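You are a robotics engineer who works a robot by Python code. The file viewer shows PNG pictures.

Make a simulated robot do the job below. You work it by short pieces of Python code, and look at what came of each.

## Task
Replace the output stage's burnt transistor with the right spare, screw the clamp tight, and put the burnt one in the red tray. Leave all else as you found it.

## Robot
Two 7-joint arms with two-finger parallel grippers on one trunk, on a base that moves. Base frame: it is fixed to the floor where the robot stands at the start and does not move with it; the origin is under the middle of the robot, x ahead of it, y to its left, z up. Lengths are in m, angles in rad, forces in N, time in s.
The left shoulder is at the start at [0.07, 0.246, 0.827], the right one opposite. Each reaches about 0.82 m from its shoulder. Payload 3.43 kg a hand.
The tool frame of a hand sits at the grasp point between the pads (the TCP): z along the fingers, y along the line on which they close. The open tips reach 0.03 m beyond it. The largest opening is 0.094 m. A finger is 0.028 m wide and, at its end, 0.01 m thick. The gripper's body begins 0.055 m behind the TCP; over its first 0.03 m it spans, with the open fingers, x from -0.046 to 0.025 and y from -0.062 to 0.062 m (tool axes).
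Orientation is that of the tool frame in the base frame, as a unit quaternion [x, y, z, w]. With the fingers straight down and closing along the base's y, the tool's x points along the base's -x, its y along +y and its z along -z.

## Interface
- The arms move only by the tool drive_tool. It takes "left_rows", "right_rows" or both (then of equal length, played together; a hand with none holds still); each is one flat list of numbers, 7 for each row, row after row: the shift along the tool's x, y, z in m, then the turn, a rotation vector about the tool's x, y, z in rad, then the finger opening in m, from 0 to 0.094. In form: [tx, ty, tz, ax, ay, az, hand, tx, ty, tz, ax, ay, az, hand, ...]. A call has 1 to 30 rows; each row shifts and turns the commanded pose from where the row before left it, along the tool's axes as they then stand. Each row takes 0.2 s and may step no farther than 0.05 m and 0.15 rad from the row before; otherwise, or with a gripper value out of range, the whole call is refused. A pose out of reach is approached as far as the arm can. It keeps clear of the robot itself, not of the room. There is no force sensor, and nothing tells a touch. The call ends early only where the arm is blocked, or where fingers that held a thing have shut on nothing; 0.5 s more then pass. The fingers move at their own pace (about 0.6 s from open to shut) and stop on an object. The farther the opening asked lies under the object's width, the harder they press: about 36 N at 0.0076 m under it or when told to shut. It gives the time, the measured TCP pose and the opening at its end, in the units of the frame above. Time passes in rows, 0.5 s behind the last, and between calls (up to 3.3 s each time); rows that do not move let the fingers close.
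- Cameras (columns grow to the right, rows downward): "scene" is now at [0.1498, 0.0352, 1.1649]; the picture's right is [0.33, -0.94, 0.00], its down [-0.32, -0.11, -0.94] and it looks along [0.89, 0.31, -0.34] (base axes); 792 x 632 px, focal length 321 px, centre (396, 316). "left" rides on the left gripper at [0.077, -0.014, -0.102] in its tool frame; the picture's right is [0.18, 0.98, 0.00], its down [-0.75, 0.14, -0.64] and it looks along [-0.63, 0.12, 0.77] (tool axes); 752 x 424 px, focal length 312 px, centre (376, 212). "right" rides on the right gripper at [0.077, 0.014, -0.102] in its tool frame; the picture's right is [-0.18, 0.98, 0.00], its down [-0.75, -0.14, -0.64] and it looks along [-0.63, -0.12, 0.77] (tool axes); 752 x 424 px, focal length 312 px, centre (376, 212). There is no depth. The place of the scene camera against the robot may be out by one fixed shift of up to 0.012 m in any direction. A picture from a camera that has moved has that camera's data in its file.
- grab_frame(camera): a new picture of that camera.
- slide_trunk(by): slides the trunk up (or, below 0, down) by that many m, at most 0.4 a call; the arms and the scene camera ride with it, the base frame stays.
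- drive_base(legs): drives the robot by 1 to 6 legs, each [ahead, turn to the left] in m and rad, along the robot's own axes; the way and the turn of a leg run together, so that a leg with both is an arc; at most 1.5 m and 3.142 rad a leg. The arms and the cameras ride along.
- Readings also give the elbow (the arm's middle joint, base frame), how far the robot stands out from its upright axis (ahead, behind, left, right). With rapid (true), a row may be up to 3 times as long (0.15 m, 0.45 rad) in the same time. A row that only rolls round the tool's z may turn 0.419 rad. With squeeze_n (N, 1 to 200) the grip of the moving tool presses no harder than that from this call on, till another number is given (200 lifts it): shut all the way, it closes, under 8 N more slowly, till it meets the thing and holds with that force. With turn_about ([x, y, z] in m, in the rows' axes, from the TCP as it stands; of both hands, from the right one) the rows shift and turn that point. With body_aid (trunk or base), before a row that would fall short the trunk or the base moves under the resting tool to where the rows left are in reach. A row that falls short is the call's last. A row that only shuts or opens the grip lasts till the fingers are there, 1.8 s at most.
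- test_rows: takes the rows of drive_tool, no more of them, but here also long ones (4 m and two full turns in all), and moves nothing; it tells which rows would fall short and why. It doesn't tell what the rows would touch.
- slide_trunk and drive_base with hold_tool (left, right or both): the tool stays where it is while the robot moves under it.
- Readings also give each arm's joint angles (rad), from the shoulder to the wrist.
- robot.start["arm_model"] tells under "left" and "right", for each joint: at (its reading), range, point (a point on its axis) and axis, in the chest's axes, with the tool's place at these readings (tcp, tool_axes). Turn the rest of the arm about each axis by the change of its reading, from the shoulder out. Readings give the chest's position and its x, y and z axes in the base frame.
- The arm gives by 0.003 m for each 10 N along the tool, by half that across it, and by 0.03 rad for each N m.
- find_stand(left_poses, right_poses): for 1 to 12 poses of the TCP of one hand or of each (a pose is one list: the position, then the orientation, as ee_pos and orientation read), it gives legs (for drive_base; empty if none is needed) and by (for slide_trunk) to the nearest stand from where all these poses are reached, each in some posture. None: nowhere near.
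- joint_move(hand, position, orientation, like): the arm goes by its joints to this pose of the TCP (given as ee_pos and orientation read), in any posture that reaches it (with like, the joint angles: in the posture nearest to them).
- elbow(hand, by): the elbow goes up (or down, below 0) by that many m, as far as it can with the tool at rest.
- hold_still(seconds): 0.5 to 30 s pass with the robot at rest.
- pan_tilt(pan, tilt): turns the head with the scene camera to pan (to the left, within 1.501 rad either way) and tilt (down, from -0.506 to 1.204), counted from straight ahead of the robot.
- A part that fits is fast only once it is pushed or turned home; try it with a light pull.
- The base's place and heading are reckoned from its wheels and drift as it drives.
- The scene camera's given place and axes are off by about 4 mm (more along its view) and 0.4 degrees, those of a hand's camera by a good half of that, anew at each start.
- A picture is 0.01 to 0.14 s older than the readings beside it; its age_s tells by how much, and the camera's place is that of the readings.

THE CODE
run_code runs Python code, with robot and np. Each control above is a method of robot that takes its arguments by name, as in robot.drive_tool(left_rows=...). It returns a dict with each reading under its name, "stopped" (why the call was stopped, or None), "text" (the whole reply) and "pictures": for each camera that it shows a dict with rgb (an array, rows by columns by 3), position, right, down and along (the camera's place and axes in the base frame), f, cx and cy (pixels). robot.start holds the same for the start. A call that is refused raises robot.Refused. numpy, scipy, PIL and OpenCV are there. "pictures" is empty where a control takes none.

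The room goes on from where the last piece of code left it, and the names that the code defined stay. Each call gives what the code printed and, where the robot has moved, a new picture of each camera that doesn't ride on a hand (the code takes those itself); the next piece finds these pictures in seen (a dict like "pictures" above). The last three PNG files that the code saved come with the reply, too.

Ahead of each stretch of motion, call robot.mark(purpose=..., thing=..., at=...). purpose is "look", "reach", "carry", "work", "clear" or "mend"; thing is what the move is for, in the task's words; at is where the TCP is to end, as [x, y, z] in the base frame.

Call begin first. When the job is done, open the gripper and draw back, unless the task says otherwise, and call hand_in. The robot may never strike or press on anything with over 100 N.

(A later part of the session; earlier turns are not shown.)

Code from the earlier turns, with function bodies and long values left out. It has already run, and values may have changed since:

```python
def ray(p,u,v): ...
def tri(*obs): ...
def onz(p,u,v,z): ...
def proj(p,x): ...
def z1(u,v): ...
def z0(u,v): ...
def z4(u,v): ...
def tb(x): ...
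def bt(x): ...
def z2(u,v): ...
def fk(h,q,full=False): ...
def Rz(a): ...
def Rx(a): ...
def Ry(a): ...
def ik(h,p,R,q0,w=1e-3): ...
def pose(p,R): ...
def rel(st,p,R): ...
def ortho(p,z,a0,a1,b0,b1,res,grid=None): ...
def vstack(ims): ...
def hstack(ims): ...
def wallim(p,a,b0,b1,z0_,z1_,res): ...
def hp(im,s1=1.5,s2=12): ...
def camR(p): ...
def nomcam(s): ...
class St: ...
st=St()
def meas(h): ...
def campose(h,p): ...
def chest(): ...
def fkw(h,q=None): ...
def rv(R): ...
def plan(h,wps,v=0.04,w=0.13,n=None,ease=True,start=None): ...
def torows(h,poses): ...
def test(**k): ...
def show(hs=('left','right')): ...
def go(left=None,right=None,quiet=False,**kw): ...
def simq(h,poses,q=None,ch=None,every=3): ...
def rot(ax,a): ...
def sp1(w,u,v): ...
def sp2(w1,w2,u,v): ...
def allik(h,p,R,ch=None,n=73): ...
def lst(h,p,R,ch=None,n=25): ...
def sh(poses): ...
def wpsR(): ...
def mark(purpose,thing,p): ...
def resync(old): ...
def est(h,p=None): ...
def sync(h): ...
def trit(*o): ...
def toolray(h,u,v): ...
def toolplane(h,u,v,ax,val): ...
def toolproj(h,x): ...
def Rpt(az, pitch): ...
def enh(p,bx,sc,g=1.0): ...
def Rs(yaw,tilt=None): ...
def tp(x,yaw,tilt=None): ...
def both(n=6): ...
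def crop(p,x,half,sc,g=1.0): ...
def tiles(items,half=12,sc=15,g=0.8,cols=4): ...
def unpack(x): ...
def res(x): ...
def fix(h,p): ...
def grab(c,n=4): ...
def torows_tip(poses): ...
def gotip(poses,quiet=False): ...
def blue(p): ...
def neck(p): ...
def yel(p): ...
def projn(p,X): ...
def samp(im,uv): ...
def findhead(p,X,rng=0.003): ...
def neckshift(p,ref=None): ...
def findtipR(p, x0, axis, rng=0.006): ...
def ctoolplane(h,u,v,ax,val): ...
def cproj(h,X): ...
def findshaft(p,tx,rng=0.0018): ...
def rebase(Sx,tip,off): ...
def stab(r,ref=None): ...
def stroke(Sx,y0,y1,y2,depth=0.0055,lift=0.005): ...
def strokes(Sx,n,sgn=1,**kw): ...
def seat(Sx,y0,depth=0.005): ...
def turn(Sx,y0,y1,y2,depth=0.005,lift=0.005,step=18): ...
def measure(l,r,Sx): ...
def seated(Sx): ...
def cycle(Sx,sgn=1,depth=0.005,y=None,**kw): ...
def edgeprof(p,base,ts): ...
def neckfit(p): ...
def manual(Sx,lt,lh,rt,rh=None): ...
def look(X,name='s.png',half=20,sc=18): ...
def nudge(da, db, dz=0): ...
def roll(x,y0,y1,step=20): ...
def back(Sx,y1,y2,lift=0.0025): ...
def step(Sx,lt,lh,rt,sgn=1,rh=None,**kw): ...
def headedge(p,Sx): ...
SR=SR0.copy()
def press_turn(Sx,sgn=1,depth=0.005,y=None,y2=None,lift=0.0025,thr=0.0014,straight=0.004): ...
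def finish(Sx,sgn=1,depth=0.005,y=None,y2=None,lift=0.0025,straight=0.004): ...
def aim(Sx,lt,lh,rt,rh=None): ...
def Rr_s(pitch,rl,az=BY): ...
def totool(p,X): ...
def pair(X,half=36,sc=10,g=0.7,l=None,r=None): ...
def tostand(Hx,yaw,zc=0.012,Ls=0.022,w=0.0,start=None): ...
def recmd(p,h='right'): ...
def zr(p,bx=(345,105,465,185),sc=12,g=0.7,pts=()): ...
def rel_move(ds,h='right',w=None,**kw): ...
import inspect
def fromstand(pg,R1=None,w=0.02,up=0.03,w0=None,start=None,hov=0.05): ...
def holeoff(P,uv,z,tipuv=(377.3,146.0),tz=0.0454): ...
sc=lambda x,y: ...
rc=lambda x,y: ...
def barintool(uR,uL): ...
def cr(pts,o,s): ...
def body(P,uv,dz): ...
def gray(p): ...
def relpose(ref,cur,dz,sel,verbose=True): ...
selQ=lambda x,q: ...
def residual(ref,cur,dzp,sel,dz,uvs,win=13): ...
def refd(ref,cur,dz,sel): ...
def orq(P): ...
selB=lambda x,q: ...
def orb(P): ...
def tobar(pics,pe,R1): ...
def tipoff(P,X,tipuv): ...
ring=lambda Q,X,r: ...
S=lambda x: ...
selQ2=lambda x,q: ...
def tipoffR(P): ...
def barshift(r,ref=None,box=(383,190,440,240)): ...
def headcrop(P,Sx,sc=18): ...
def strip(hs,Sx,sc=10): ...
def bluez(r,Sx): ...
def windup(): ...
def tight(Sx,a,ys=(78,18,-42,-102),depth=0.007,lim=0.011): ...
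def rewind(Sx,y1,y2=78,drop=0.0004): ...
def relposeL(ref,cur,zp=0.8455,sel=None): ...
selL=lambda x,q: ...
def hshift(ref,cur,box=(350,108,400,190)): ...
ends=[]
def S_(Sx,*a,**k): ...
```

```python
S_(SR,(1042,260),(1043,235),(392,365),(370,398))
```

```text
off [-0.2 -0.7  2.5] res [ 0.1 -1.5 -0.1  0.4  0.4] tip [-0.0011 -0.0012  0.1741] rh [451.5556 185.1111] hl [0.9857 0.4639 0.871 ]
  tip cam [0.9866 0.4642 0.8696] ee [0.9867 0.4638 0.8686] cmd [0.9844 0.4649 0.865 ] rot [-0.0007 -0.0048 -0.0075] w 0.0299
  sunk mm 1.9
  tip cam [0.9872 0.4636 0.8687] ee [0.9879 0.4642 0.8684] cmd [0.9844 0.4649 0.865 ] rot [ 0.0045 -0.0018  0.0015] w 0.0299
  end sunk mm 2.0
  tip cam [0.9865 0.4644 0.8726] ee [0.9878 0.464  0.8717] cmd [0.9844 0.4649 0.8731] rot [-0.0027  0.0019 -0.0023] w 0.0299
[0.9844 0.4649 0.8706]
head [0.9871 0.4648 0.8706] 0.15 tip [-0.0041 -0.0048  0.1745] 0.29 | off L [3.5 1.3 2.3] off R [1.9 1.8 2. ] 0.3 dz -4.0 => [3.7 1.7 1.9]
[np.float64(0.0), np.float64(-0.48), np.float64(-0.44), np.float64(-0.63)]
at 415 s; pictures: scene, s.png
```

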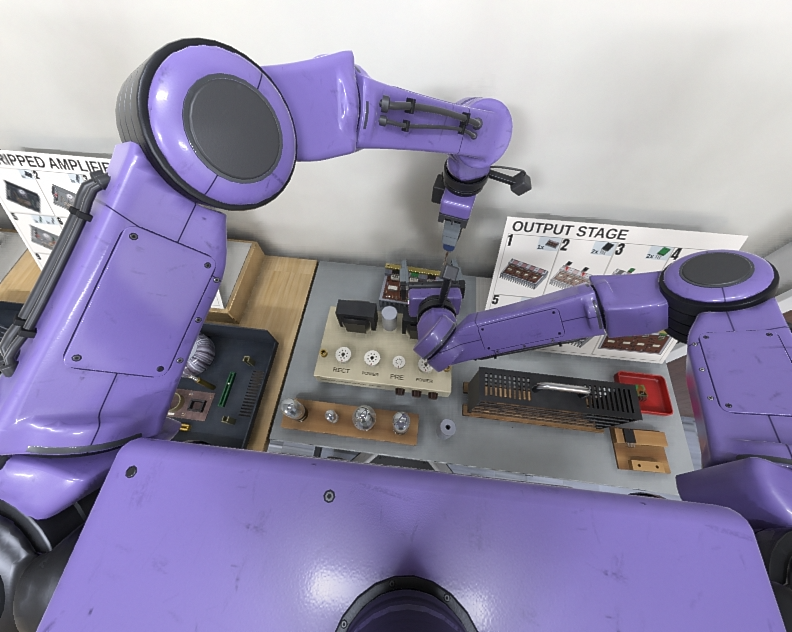

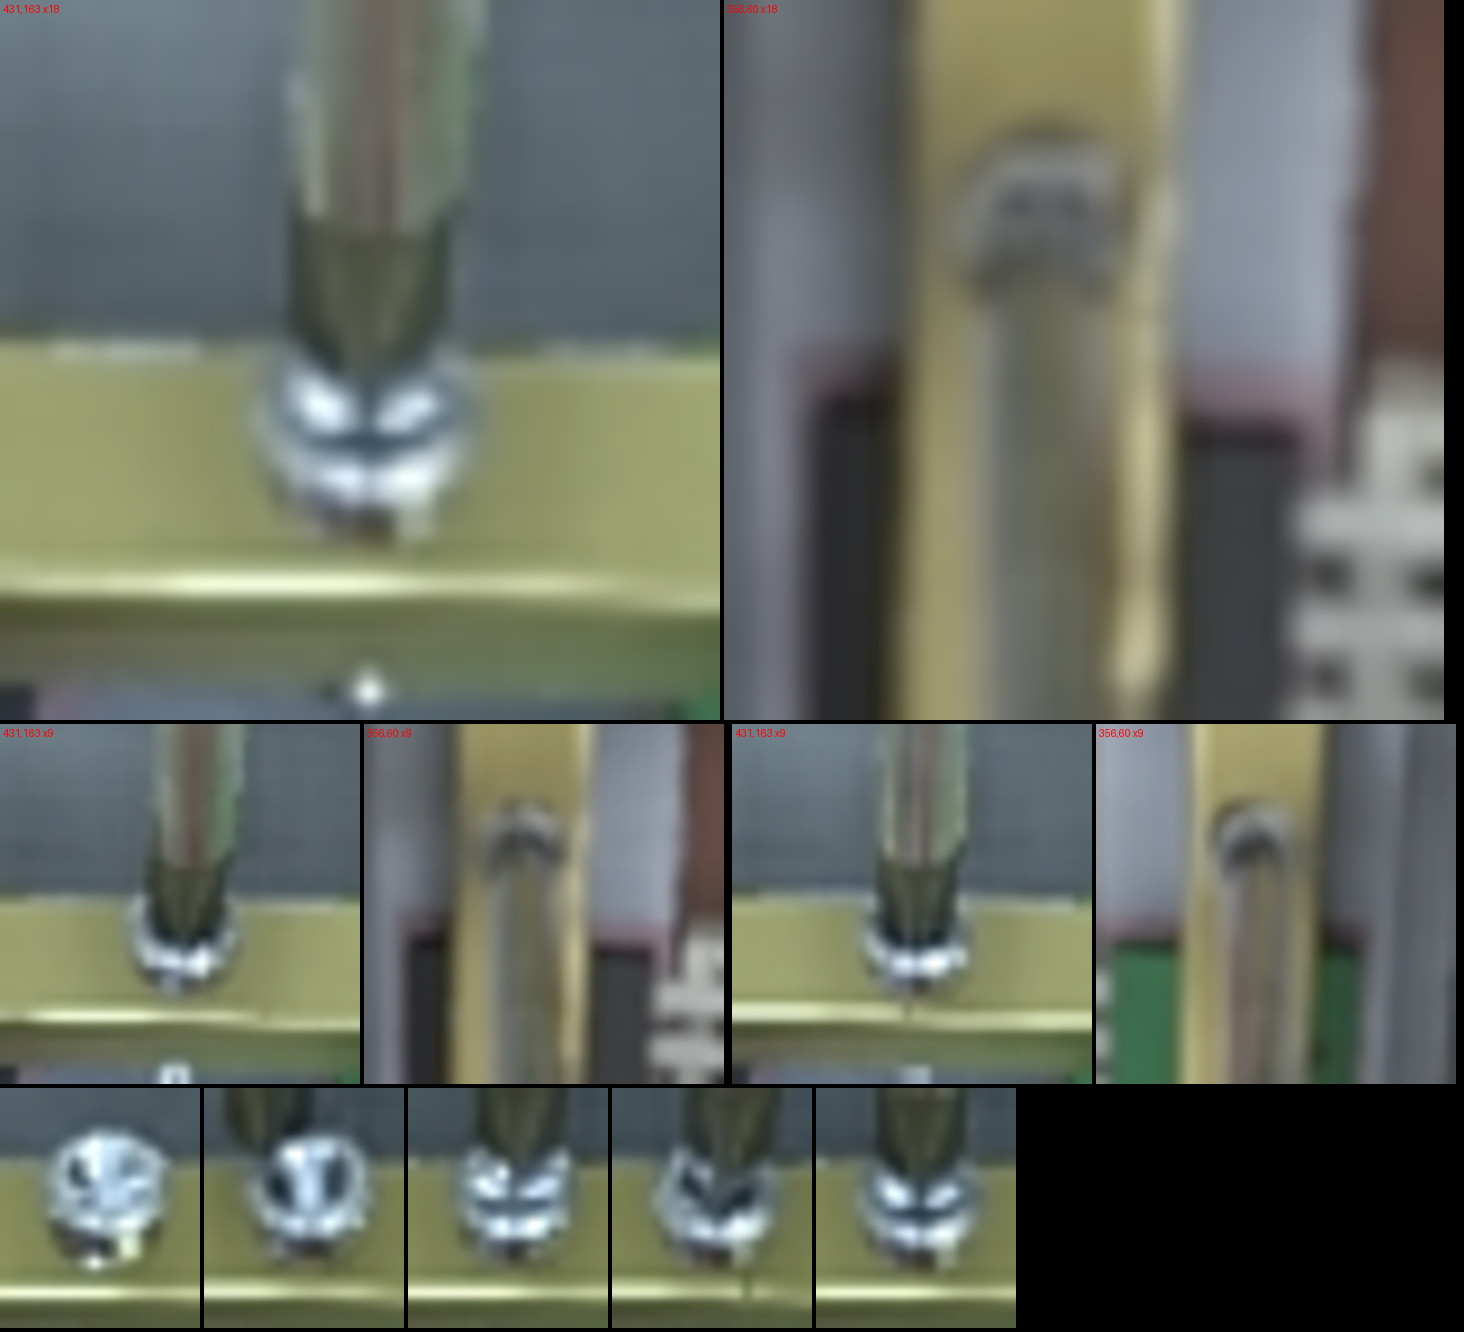

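```python
S_(SR,(1041,260),(1041,228),(366,377),(369,405))
```

```text
off [-0.1  0.2  1.9] res [-0.  -0.9  0.2  0.3  0.4] tip [-0.0017 -0.0012  0.1746] rh [451.5 185.5] hl [0.9868 0.4647 0.8706]
  tip cam [0.9857 0.4649 0.8679] ee [0.9864 0.4642 0.8684] cmd [0.9844 0.4649 0.8646] rot [-0.0059 -0.0044 -0.0022] w 0.0299
  sunk mm 2.4
  tip cam [0.9867 0.4638 0.8673] ee [0.9866 0.4635 0.8685] cmd [0.9844 0.4649 0.8646] rot [ 0.0022 -0.0042  0.0005] w 0.0299
  end sunk mm 2.3
  tip cam [0.9867 0.4629 0.8722] ee [0.9868 0.4634 0.8724] cmd [0.9844 0.4649 0.8727] rot [ 0.0019  0.0022 -0.0067] w 0.0299
[0.9844 0.4649 0.8702]
head [0.9862 0.4628 0.8702] 0.14 tip [-0.0034 -0.0043  0.1745] 0.3 | off L [3.9 1.  2.2] off R [3.  1.4 2. ] 0.24 dz -3.0 => [4.  1.4 2.3]
[np.float64(0.0), np.float64(-0.48), np.float64(-0.44), np.float64(-0.63), np.float64(-1.32)]
at 421 s; pictures: scene, s.png
```

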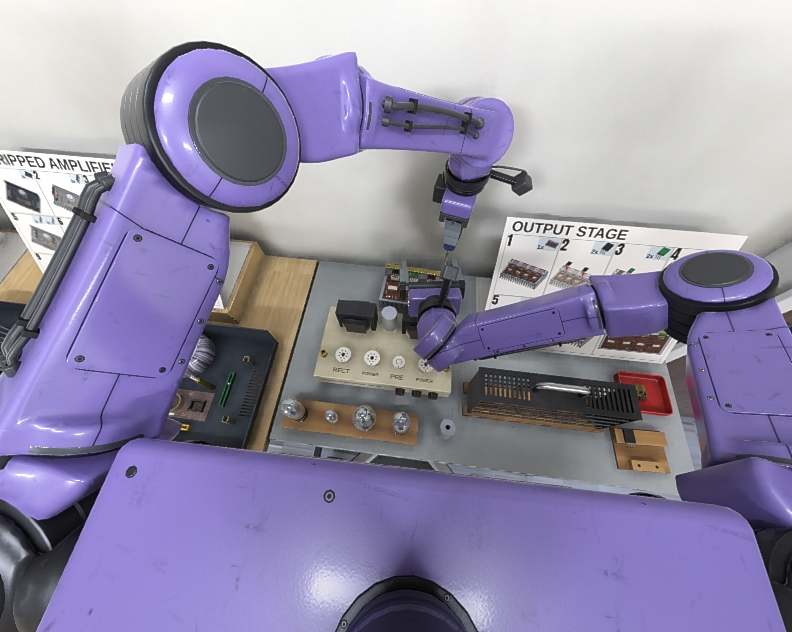

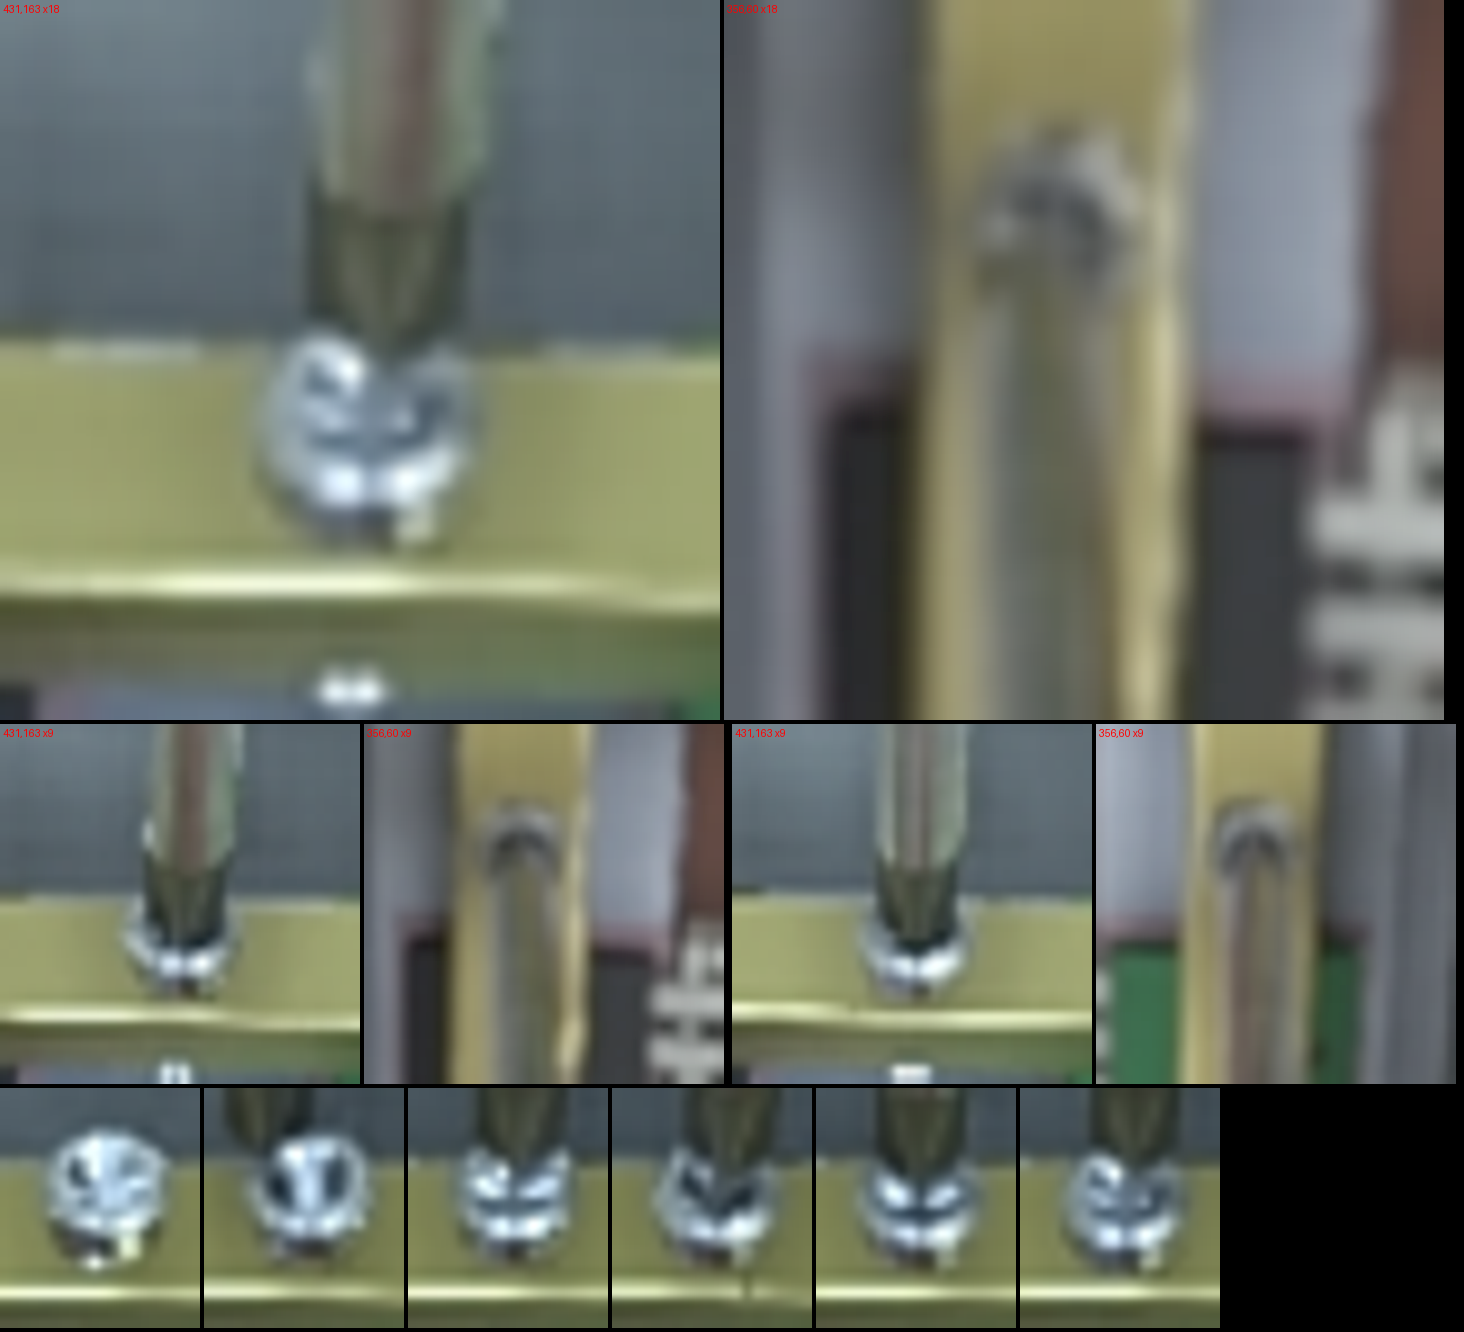

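```python
S_(SR,(1043,256),(1060,228),(385,356),(369,410))
```

```text
off [ 0.6 -0.5  2.6] res [-0.  -1.3  0.2  0.4  0.6] tip [-0.001  -0.0012  0.1739] rh [451.5    185.7778] hl [0.986  0.4629 0.8702]
  tip cam [0.9859 0.4633 0.8687] ee [0.9875 0.4638 0.8686] cmd [0.9844 0.4649 0.8642] rot [ 0.0007 -0.0004 -0.0071] w 0.0299
  sunk mm 1.6
  tip cam [0.9874 0.4642 0.8687] ee [0.9874 0.4637 0.8684] cmd [0.9844 0.4649 0.8642] rot [-0.0025 -0.0111  0.0049] w 0.0299
  end sunk mm 1.2
  tip cam [0.9877 0.4648 0.8714] ee [0.9854 0.4643 0.8723] cmd [0.9844 0.4649 0.8723] rot [ 0.004   0.0011 -0.0068] w 0.0299
[0.9844 0.4649 0.8698]
head [0.9874 0.4644 0.8698] 0.14 tip [0.0008 0.0006 0.1745] 0.26 | off L [-1.9 -0.8  1.4] off R [ 1.9 -1.4  1.6] 0.25 dz 3.8 => [-2.  -1.1  1.9]
[np.float64(0.0), np.float64(-0.48), np.float64(-0.44), np.float64(-0.63), np.float64(-1.32), np.float64(-1.95)]
at 427 s; pictures: scene, s.png
```

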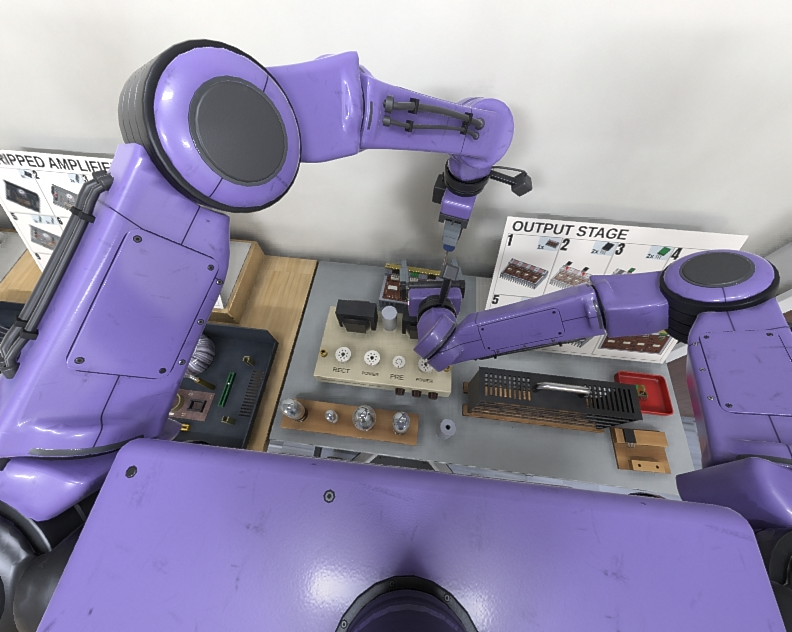

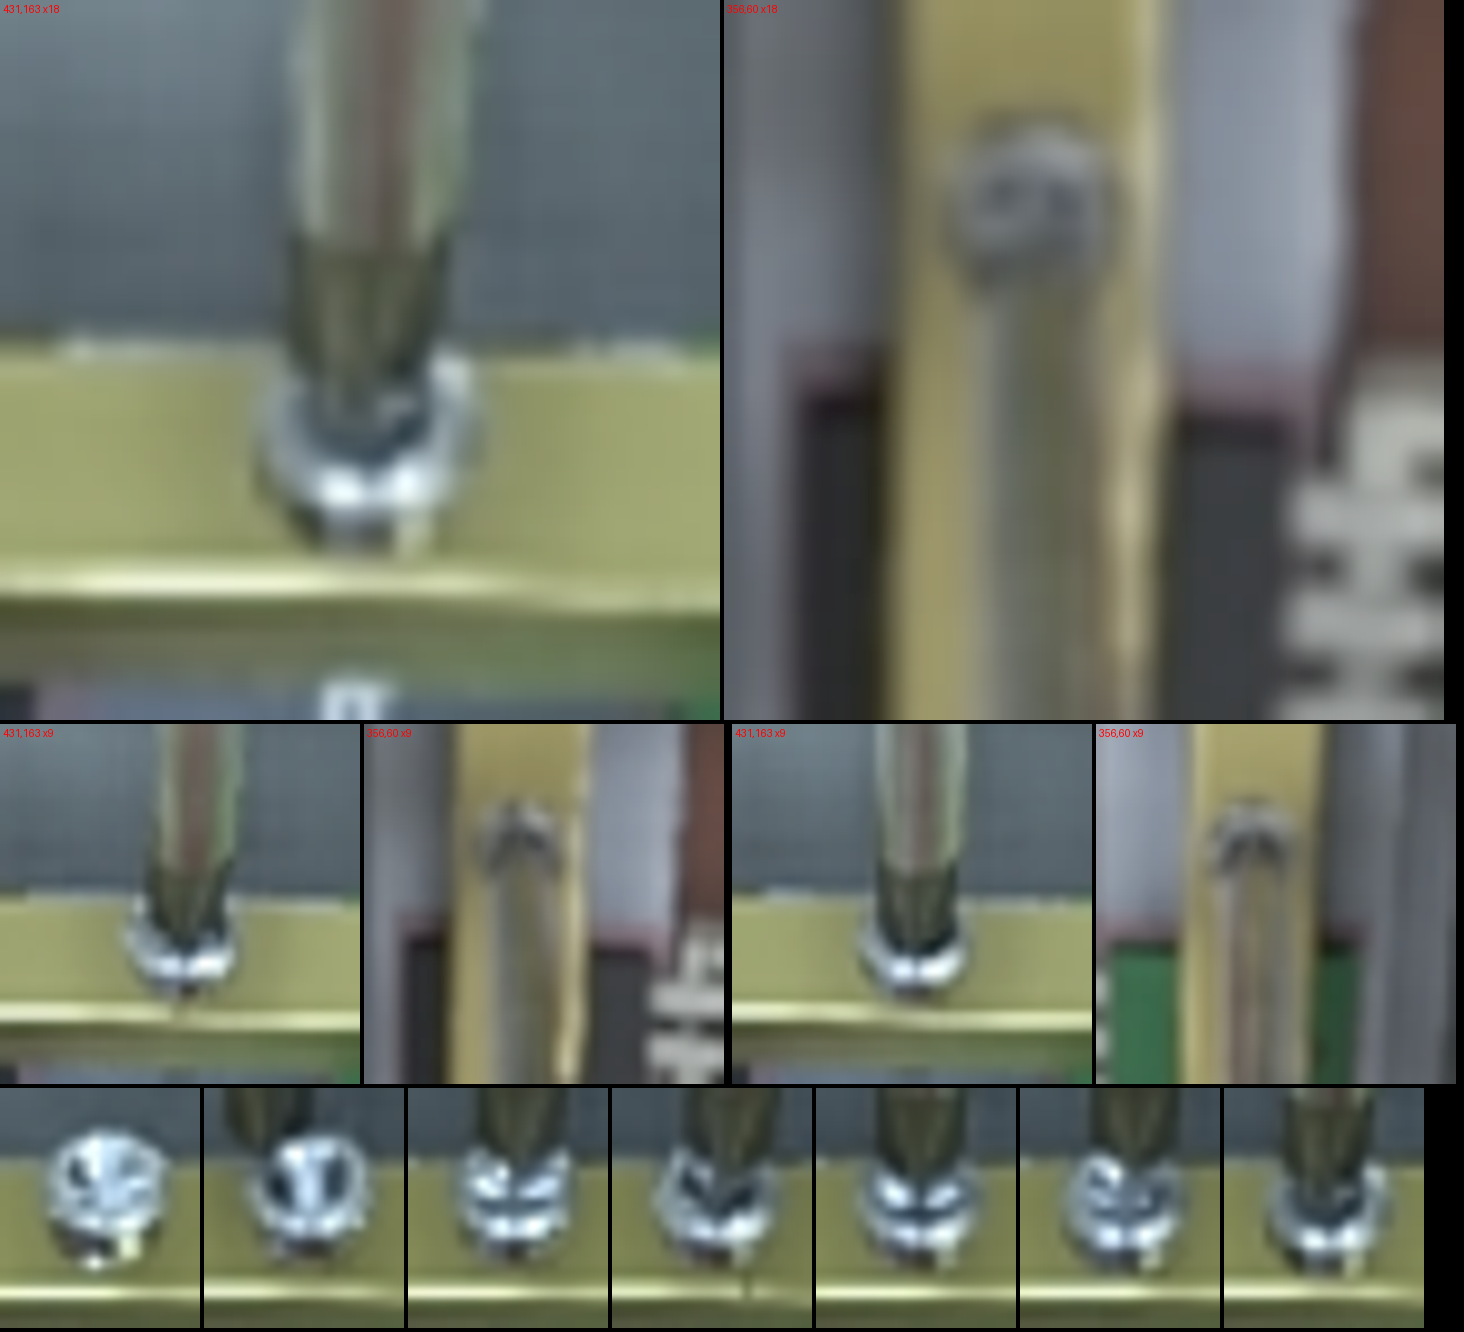

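```python
y=tight(SR,((1039,258),(1030,215),(360,403),(367,416)),ys=(78,-12,-102),depth=0.007,lim=0.011)
if y==-102 and windup()<0.011: rewind(SR,-102,drop=0.0003)
```

```text
off [-0.6  0.4  2.1] res [ 0.2 -1.3 -0.4  0.4  0.1] tip [-0.0012 -0.0013  0.174 ] rh [451.3889 186.1111] hl [0.9883 0.4644 0.8698]
  tip cam [0.9857 0.4645 0.868 ] ee [0.9851 0.4624 0.8674] cmd [0.9844 0.4649 0.8628] rot [-0.0014 -0.0027  0.001 ] w 0.0299
sunk 2.1 wind 0.0006 [-0.7739 -0.8369]
  tip cam [0.9863 0.465  0.8679] ee [0.9868 0.4638 0.8675] cmd [0.9844 0.4649 0.8628] rot [ 0.0009 -0.0018  0.0038] w 0.0299
yaw -12 sunk 2.1 wind 0.0044 excess 0.0064 stage px [-0.14  0.4 ] q7 1.147
  tip cam [0.9873 0.4657 0.8671] ee [0.9865 0.4654 0.8662] cmd [0.9844 0.4649 0.8628] rot [ 0.004  -0.0038  0.0017] w 0.0299
yaw -102 sunk 3.2 wind 0.0024 excess -0.0006 stage px [-0.11  0.4 ] q7 -0.284
  tip cam [0.9855 0.4645 0.873 ] ee [0.9876 0.4659 0.8728] cmd [0.9844 0.4649 0.872 ] rot [-0.0014 -0.0004 -0.0047] w 0.0299
at 434 s; pictures: scene, t.png, s.png
```

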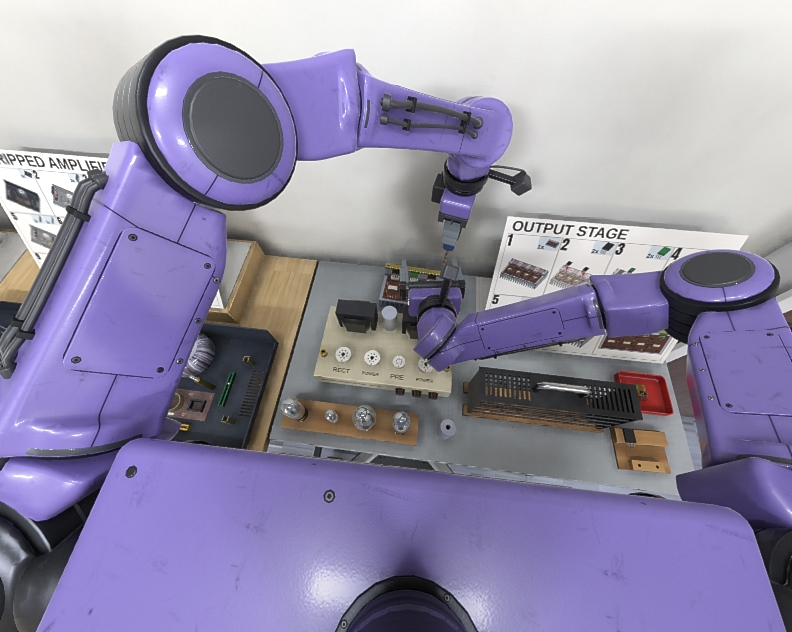

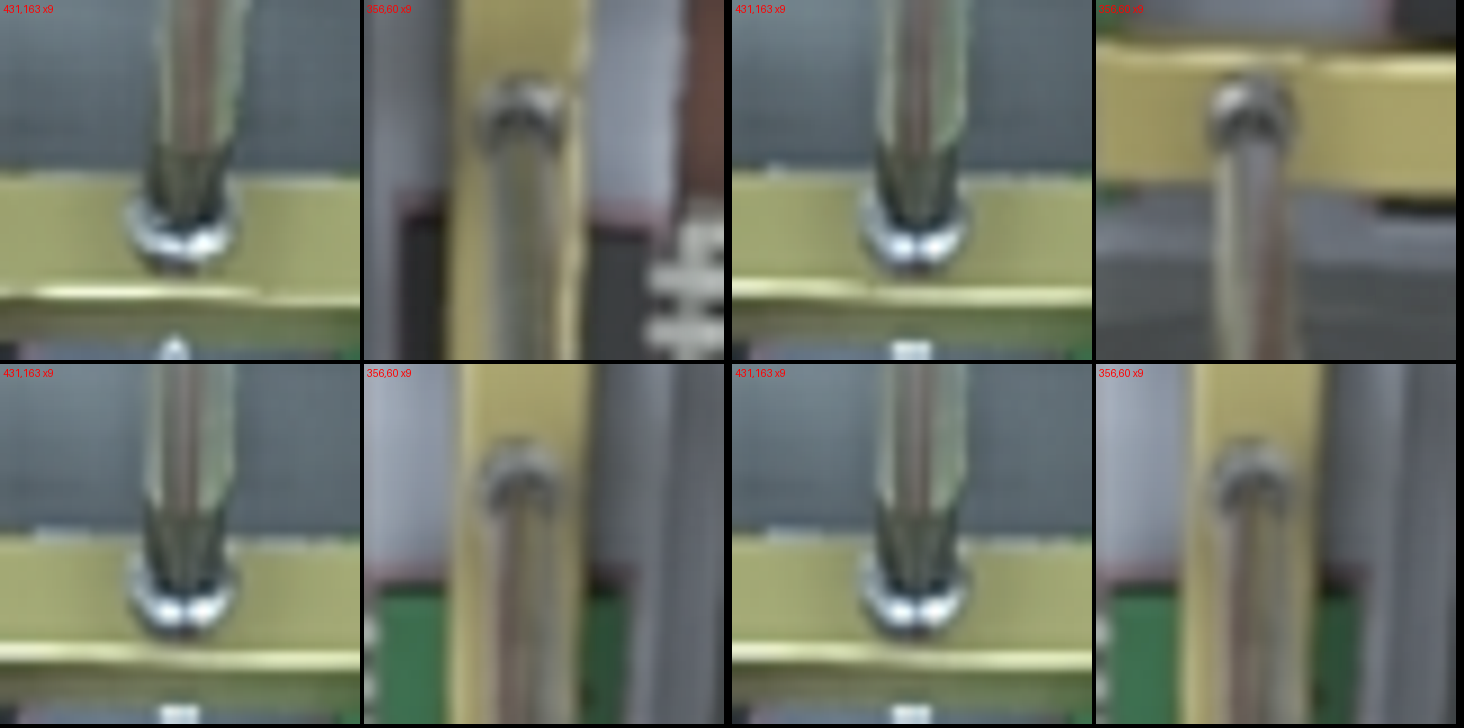

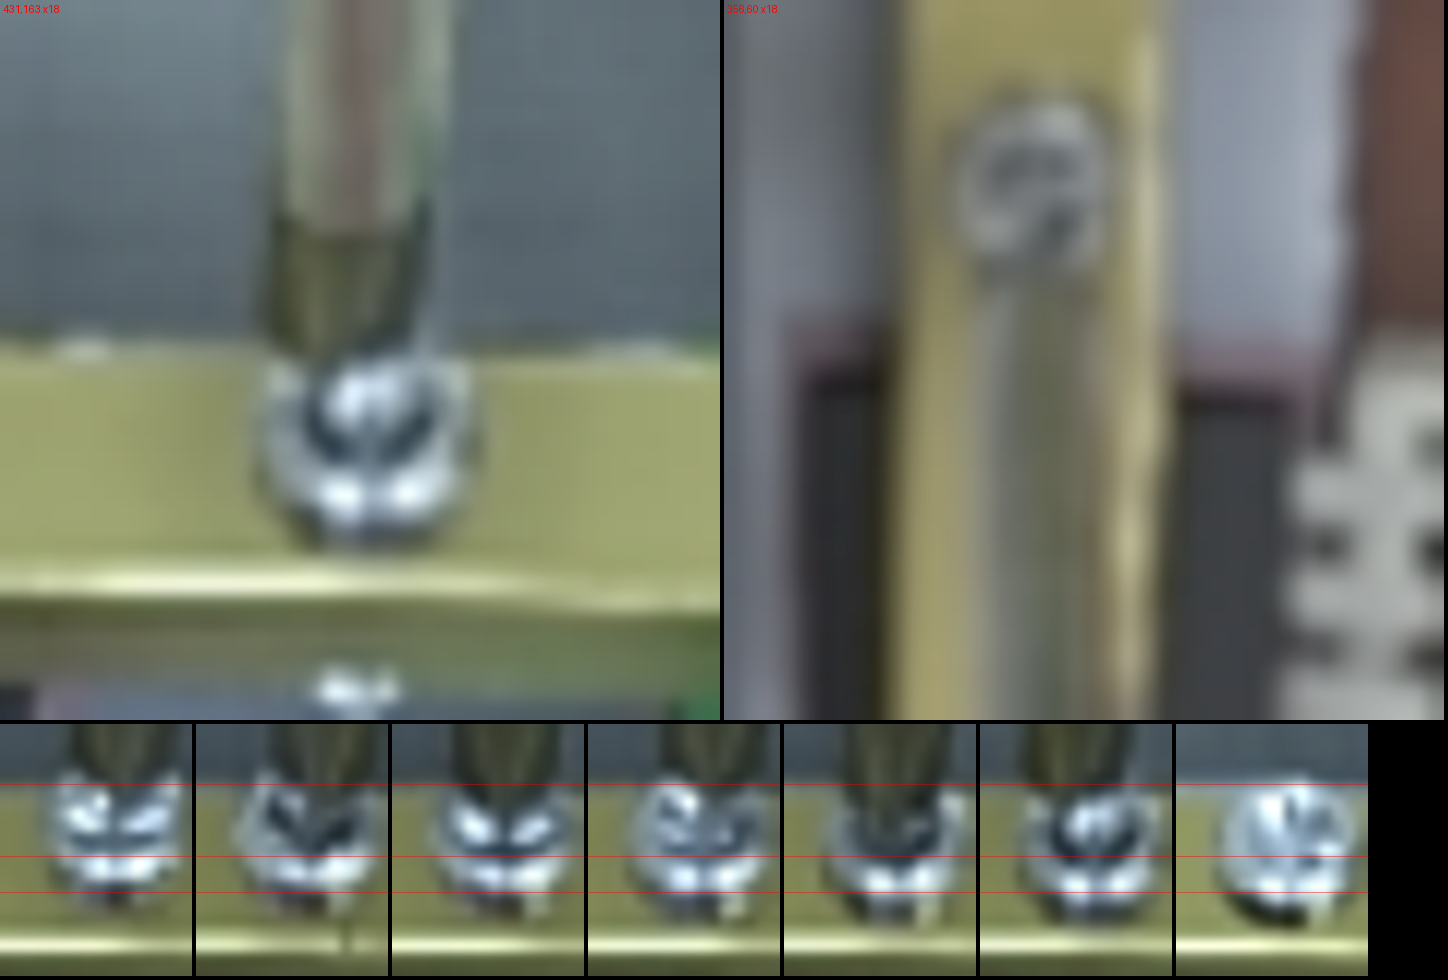

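```python
y=tight(SR,((1040,260),(1032,192),(338,380),(368,422)),ys=(78,18,-42,-72,-102),depth=0.008,lim=0.016)
if y==-102 and windup()<0.019: rewind(SR,-102,drop=0.0001)
```

```text
off [-0.6  1.3  3.7] res [-0.  -0.9  0.1  0.3  0.4] tip [-0.0016 -0.0012  0.1743] rh [451.4444 186.4444] hl [0.9862 0.4636 0.8695]
  tip cam [0.986  0.4639 0.8681] ee [0.9872 0.4629 0.8673] cmd [0.9844 0.4649 0.8615] rot [ 0.0046 -0.0037 -0.0069] w 0.0299
sunk 1.8 wind -0.0068 [-0.37   -1.3194]
  tip cam [0.9864 0.464  0.868 ] ee [0.9866 0.4637 0.8688] cmd [0.9844 0.4649 0.8615] rot [ 0.0044 -0.0011 -0.0029] w 0.0299
yaw 18 sunk 1.1 wind -0.003 excess 0.0006 stage px [-0.28  0.47] q7 1.593
  tip cam [0.9855 0.4652 0.8661] ee [0.9867 0.464  0.8676] cmd [0.9844 0.4649 0.8615] rot [ 0.0028 -0.0004  0.004 ] w 0.0299
yaw -42 sunk 2.7 wind 0.0047 excess 0.0051 stage px [0.01 0.66] q7 0.672
  tip cam [0.9853 0.4645 0.867 ] ee [0.9867 0.4642 0.8665] cmd [0.9844 0.4649 0.8615] rot [ 0.0046  0.0039 -0.0012] w 0.0299
yaw -72 sunk 2.7 wind -0.0013 excess -0.0027 stage px [-0.49  0.58] q7 0.187
  tip cam [0.9864 0.465  0.8666] ee [0.987  0.4633 0.868 ] cmd [0.9844 0.4649 0.8615] rot [ 0.0065 -0.0021  0.0005] w 0.0299
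yaw -102 sunk 2.2 wind 0.0013 excess -0.0017 stage px [-0.38  0.9 ] q7 -0.293
TIGHT?
  tip cam [0.9876 0.465  0.87  ] ee [0.987  0.4649 0.8709] cmd [0.9844 0.4649 0.8719] rot [ 0.0026  0.0009 -0.0089] w 0.0299
at 444 s; pictures: scene, t.png, s.png
```

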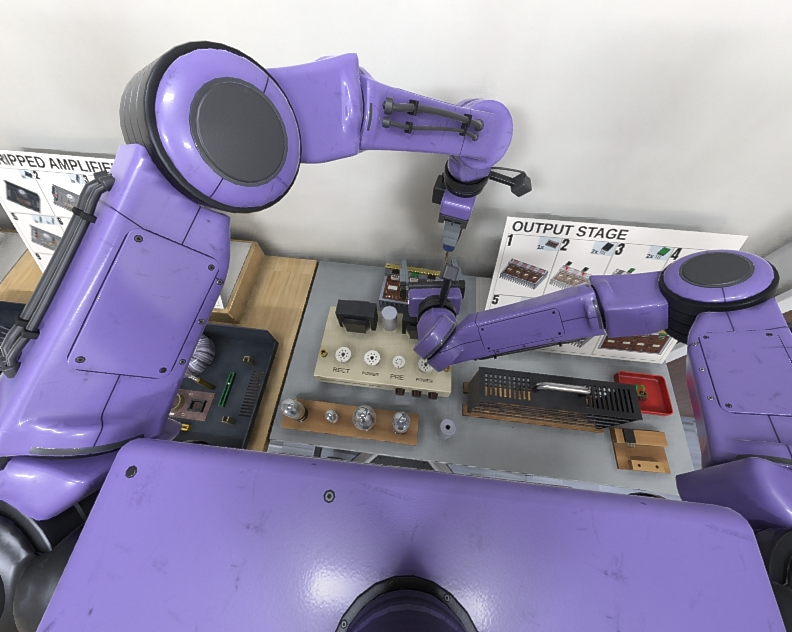

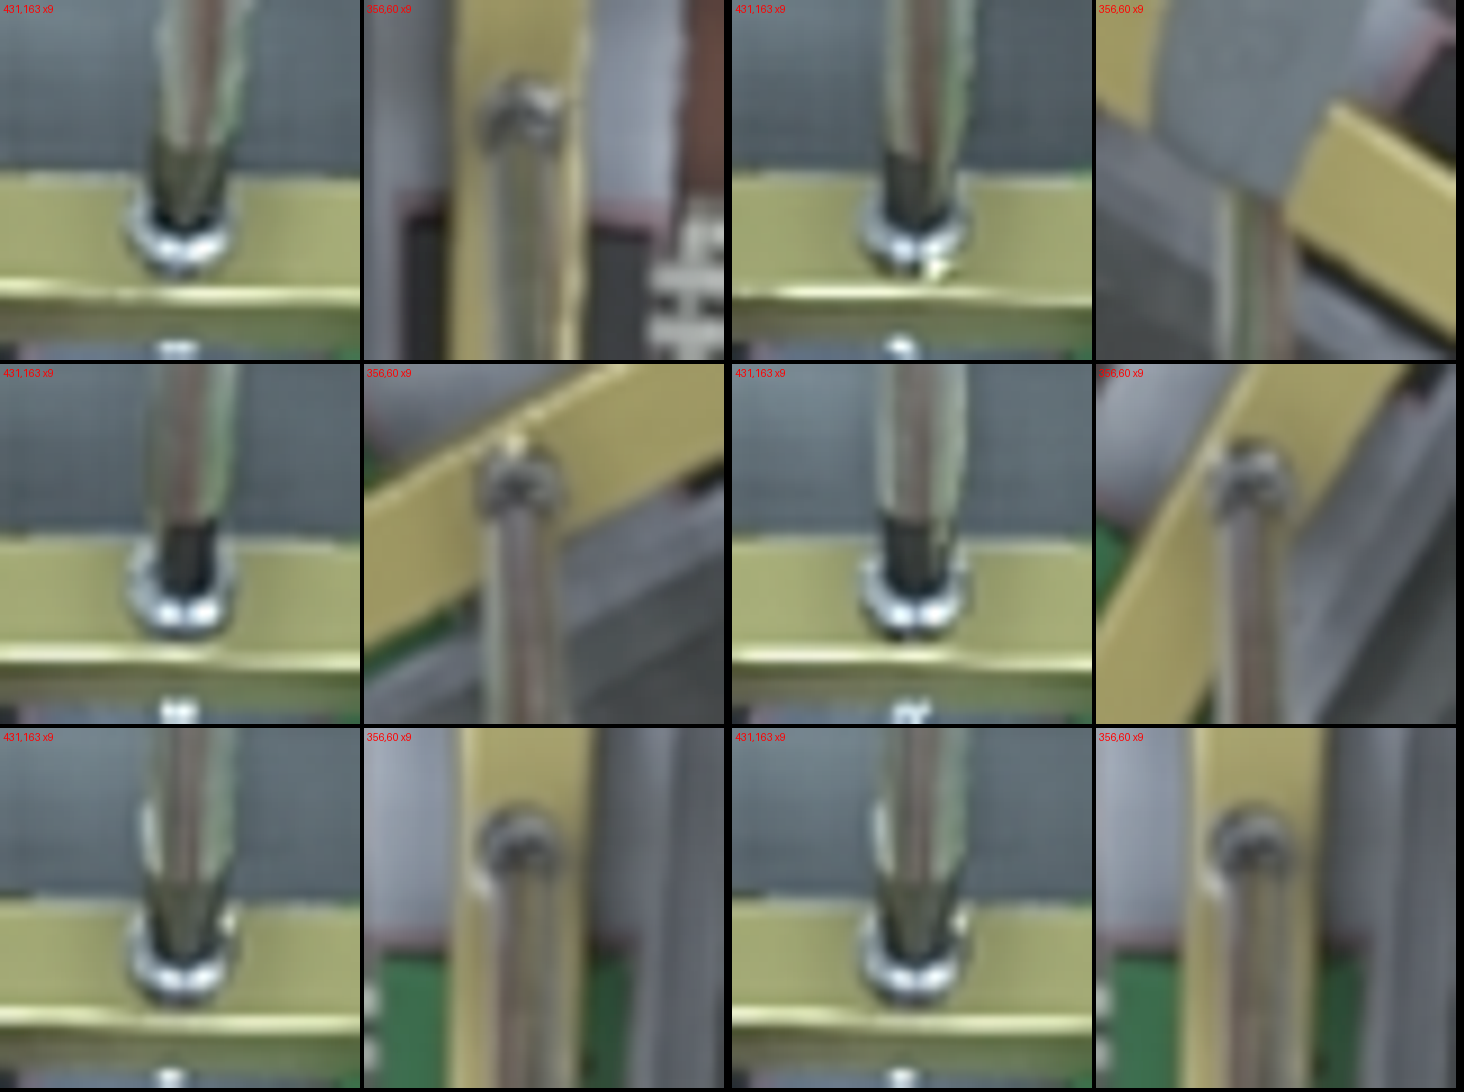

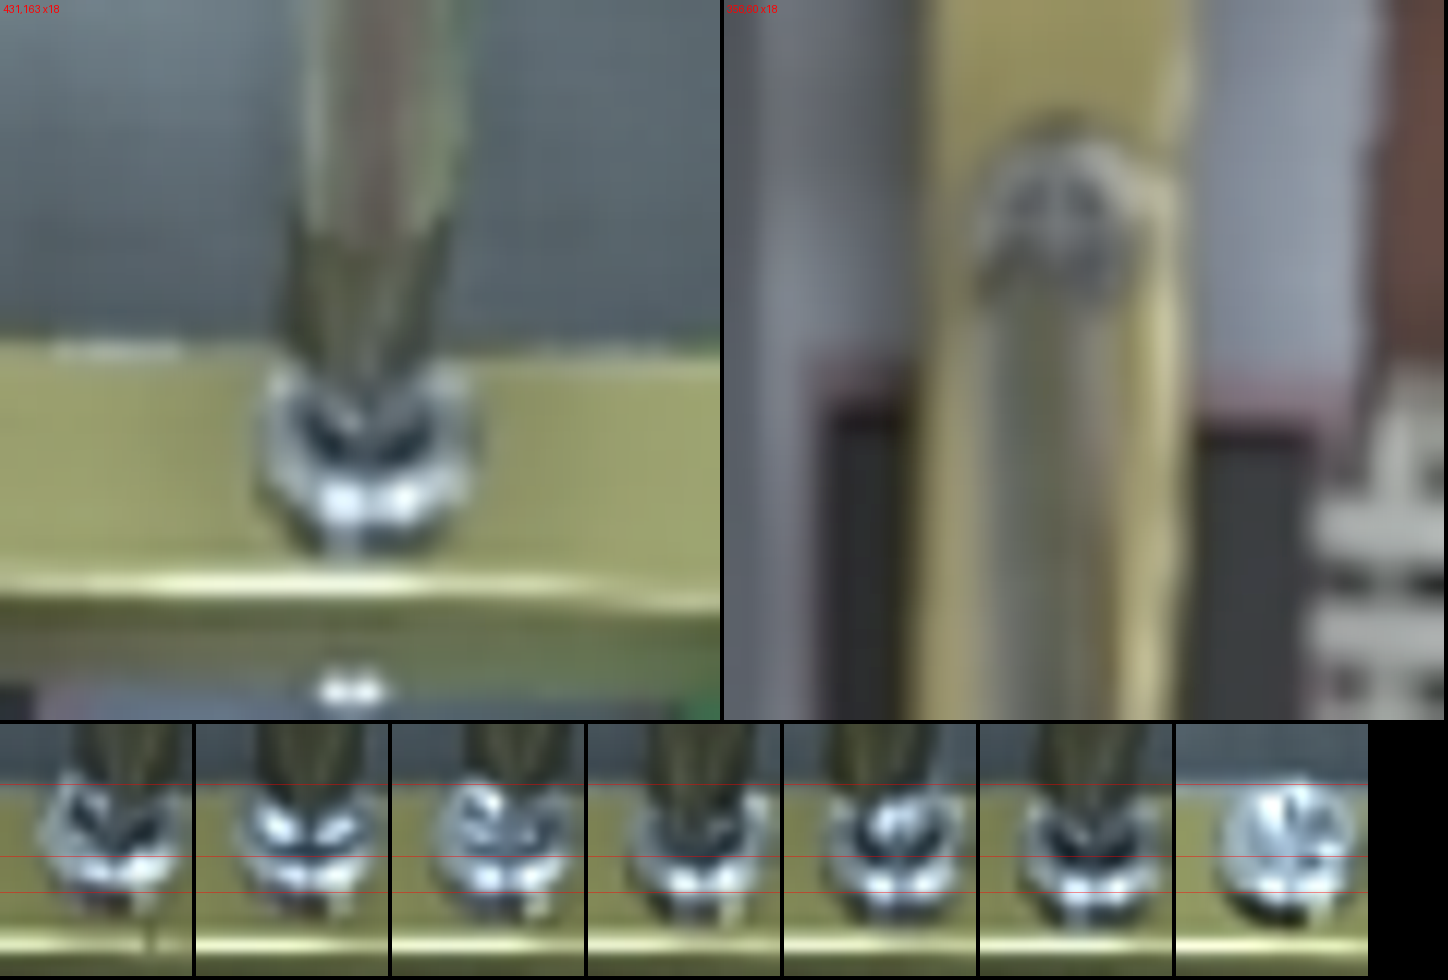

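```python
exec(inspect.getsource(tight).replace('.max()>0.8','.max()>1.7'))
y=tight(SR,((1044,258),(1060,225),(360,397),(368,428)),ys=(78,38,13,-12,-37,-60,-81,-102),depth=0.008,lim=0.0175)
```

```text
off [0.7 0.4 1.3] res [ 0.  -1.  -0.1  0.3  0.2] tip [-0.0013 -0.0011  0.1738] rh [451.4444 186.7778] hl [0.9867 0.4645 0.8694]
  tip cam [0.9858 0.4646 0.867 ] ee [0.9876 0.4637 0.8673] cmd [0.9844 0.4649 0.8614] rot [-0.0002 -0.0069 -0.0072] w 0.0299
sunk 2.3 wind -0.0079 [-0.7739 -1.0287]
  tip cam [0.9862 0.465  0.8665] ee [0.987  0.4638 0.8672] cmd [0.9844 0.4649 0.8614] rot [ 0.0045 -0.0051  0.0034] w 0.0299
yaw 38 sunk 2.6 wind 0.0038 excess 0.0086 stage px [0.02 0.28] q7 1.906
  tip cam [0.9845 0.4648 0.8669] ee [0.9863 0.4642 0.8658] cmd [0.9844 0.4649 0.8614] rot [-0.0021 -0.0003  0.0081] w 0.0299
yaw 13 sunk 3.0 wind 0.008 excess 0.0114 stage px [-0.01 -0.06] q7 1.529
  tip cam [0.9865 0.4645 0.8664] ee [0.9867 0.4643 0.8658] cmd [0.9844 0.4649 0.8614] rot [ 0.0031 -0.0025  0.0162] w 0.0299
yaw -12 sunk 3.3 wind 0.0158 excess 0.0178 stage px [-0.04  0.39] q7 1.141
TIGHT?
at 448 s; pictures: scene, t.png
```

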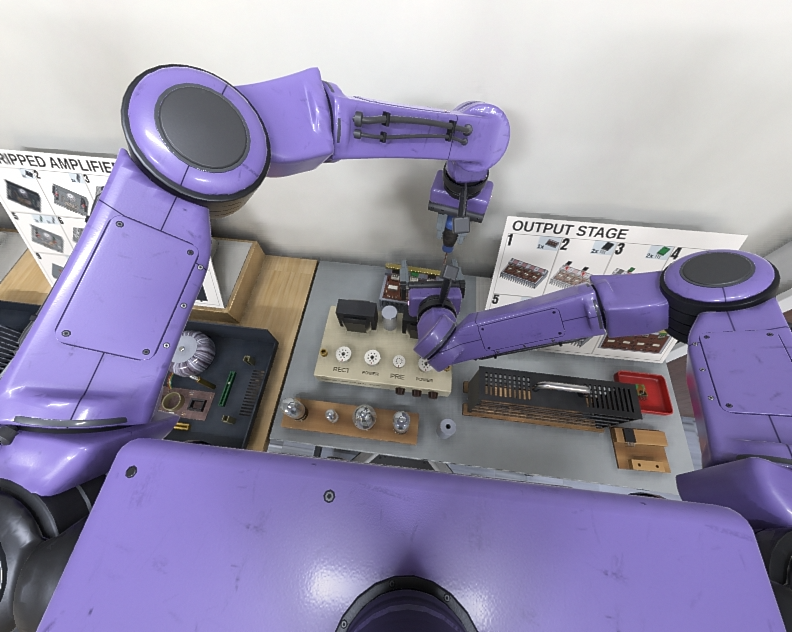

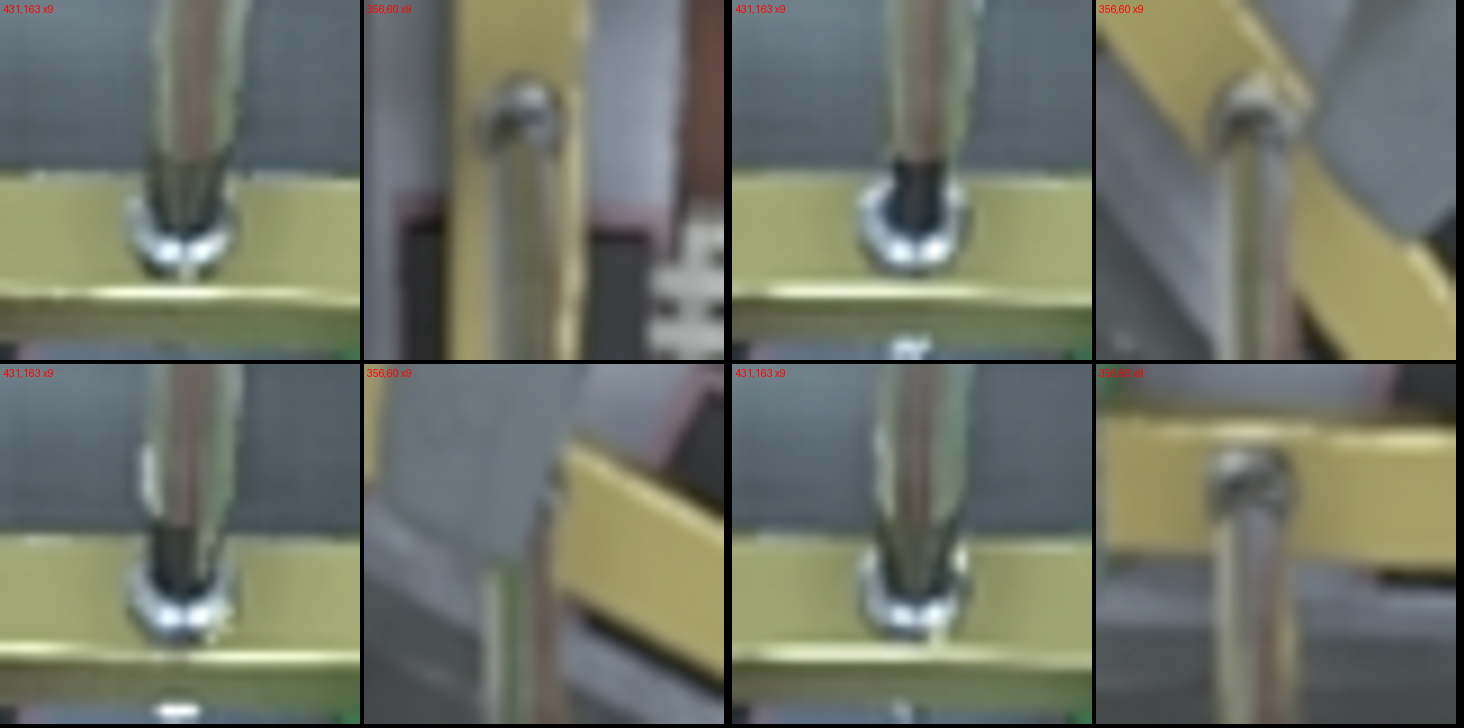

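```python
y=tight(SR,None,ys=(-12,-37,-52,-62),depth=0.008,lim=0.027)
hstack([zr(r,(370,0,540,200),1,1.0).resize((204,240)) for l,r in st.seq]+[zr(l,(320,90,430,200),2,1.0).resize((200,240)) for l,r in st.seq]).save('e.png')
```

```text
tip cam [0.9865 0.4645 0.8664] ee [0.9867 0.4643 0.8658] cmd [0.9844 0.4649 0.8614] rot [ 0.0031 -0.0025  0.0162] w 0.0299
sunk 3.3 wind 0.0158 [-0.8048 -0.6429]
  tip cam [0.9848 0.4638 0.8655] ee [0.9867 0.4635 0.8661] cmd [0.9844 0.4649 0.8614] rot [0.0068 0.0056 0.0183] w 0.0299
yaw -37 sunk 3.6 wind 0.0194 excess 0.02 stage px [-0.03  0.  ] q7 0.761
  tip cam [0.987  0.464  0.8667] ee [0.9871 0.4643 0.8667] cmd [0.9844 0.4649 0.8614] rot [-0.0017  0.0005  0.0212] w 0.0299
yaw -52 sunk 2.7 wind 0.0219 excess 0.0217 stage px [0.12 0.  ] q7 0.515
  tip cam [0.9857 0.4649 0.8671] ee [0.9872 0.4646 0.8667] cmd [0.9844 0.4649 0.8614] rot [-0.0003  0.0015  0.0254] w 0.0299
yaw -62 sunk 2.5 wind 0.026 excess 0.0252 stage px [-0.03 -0.03] q7 0.37
at 450 s; pictures: scene, t.png, e.png
```

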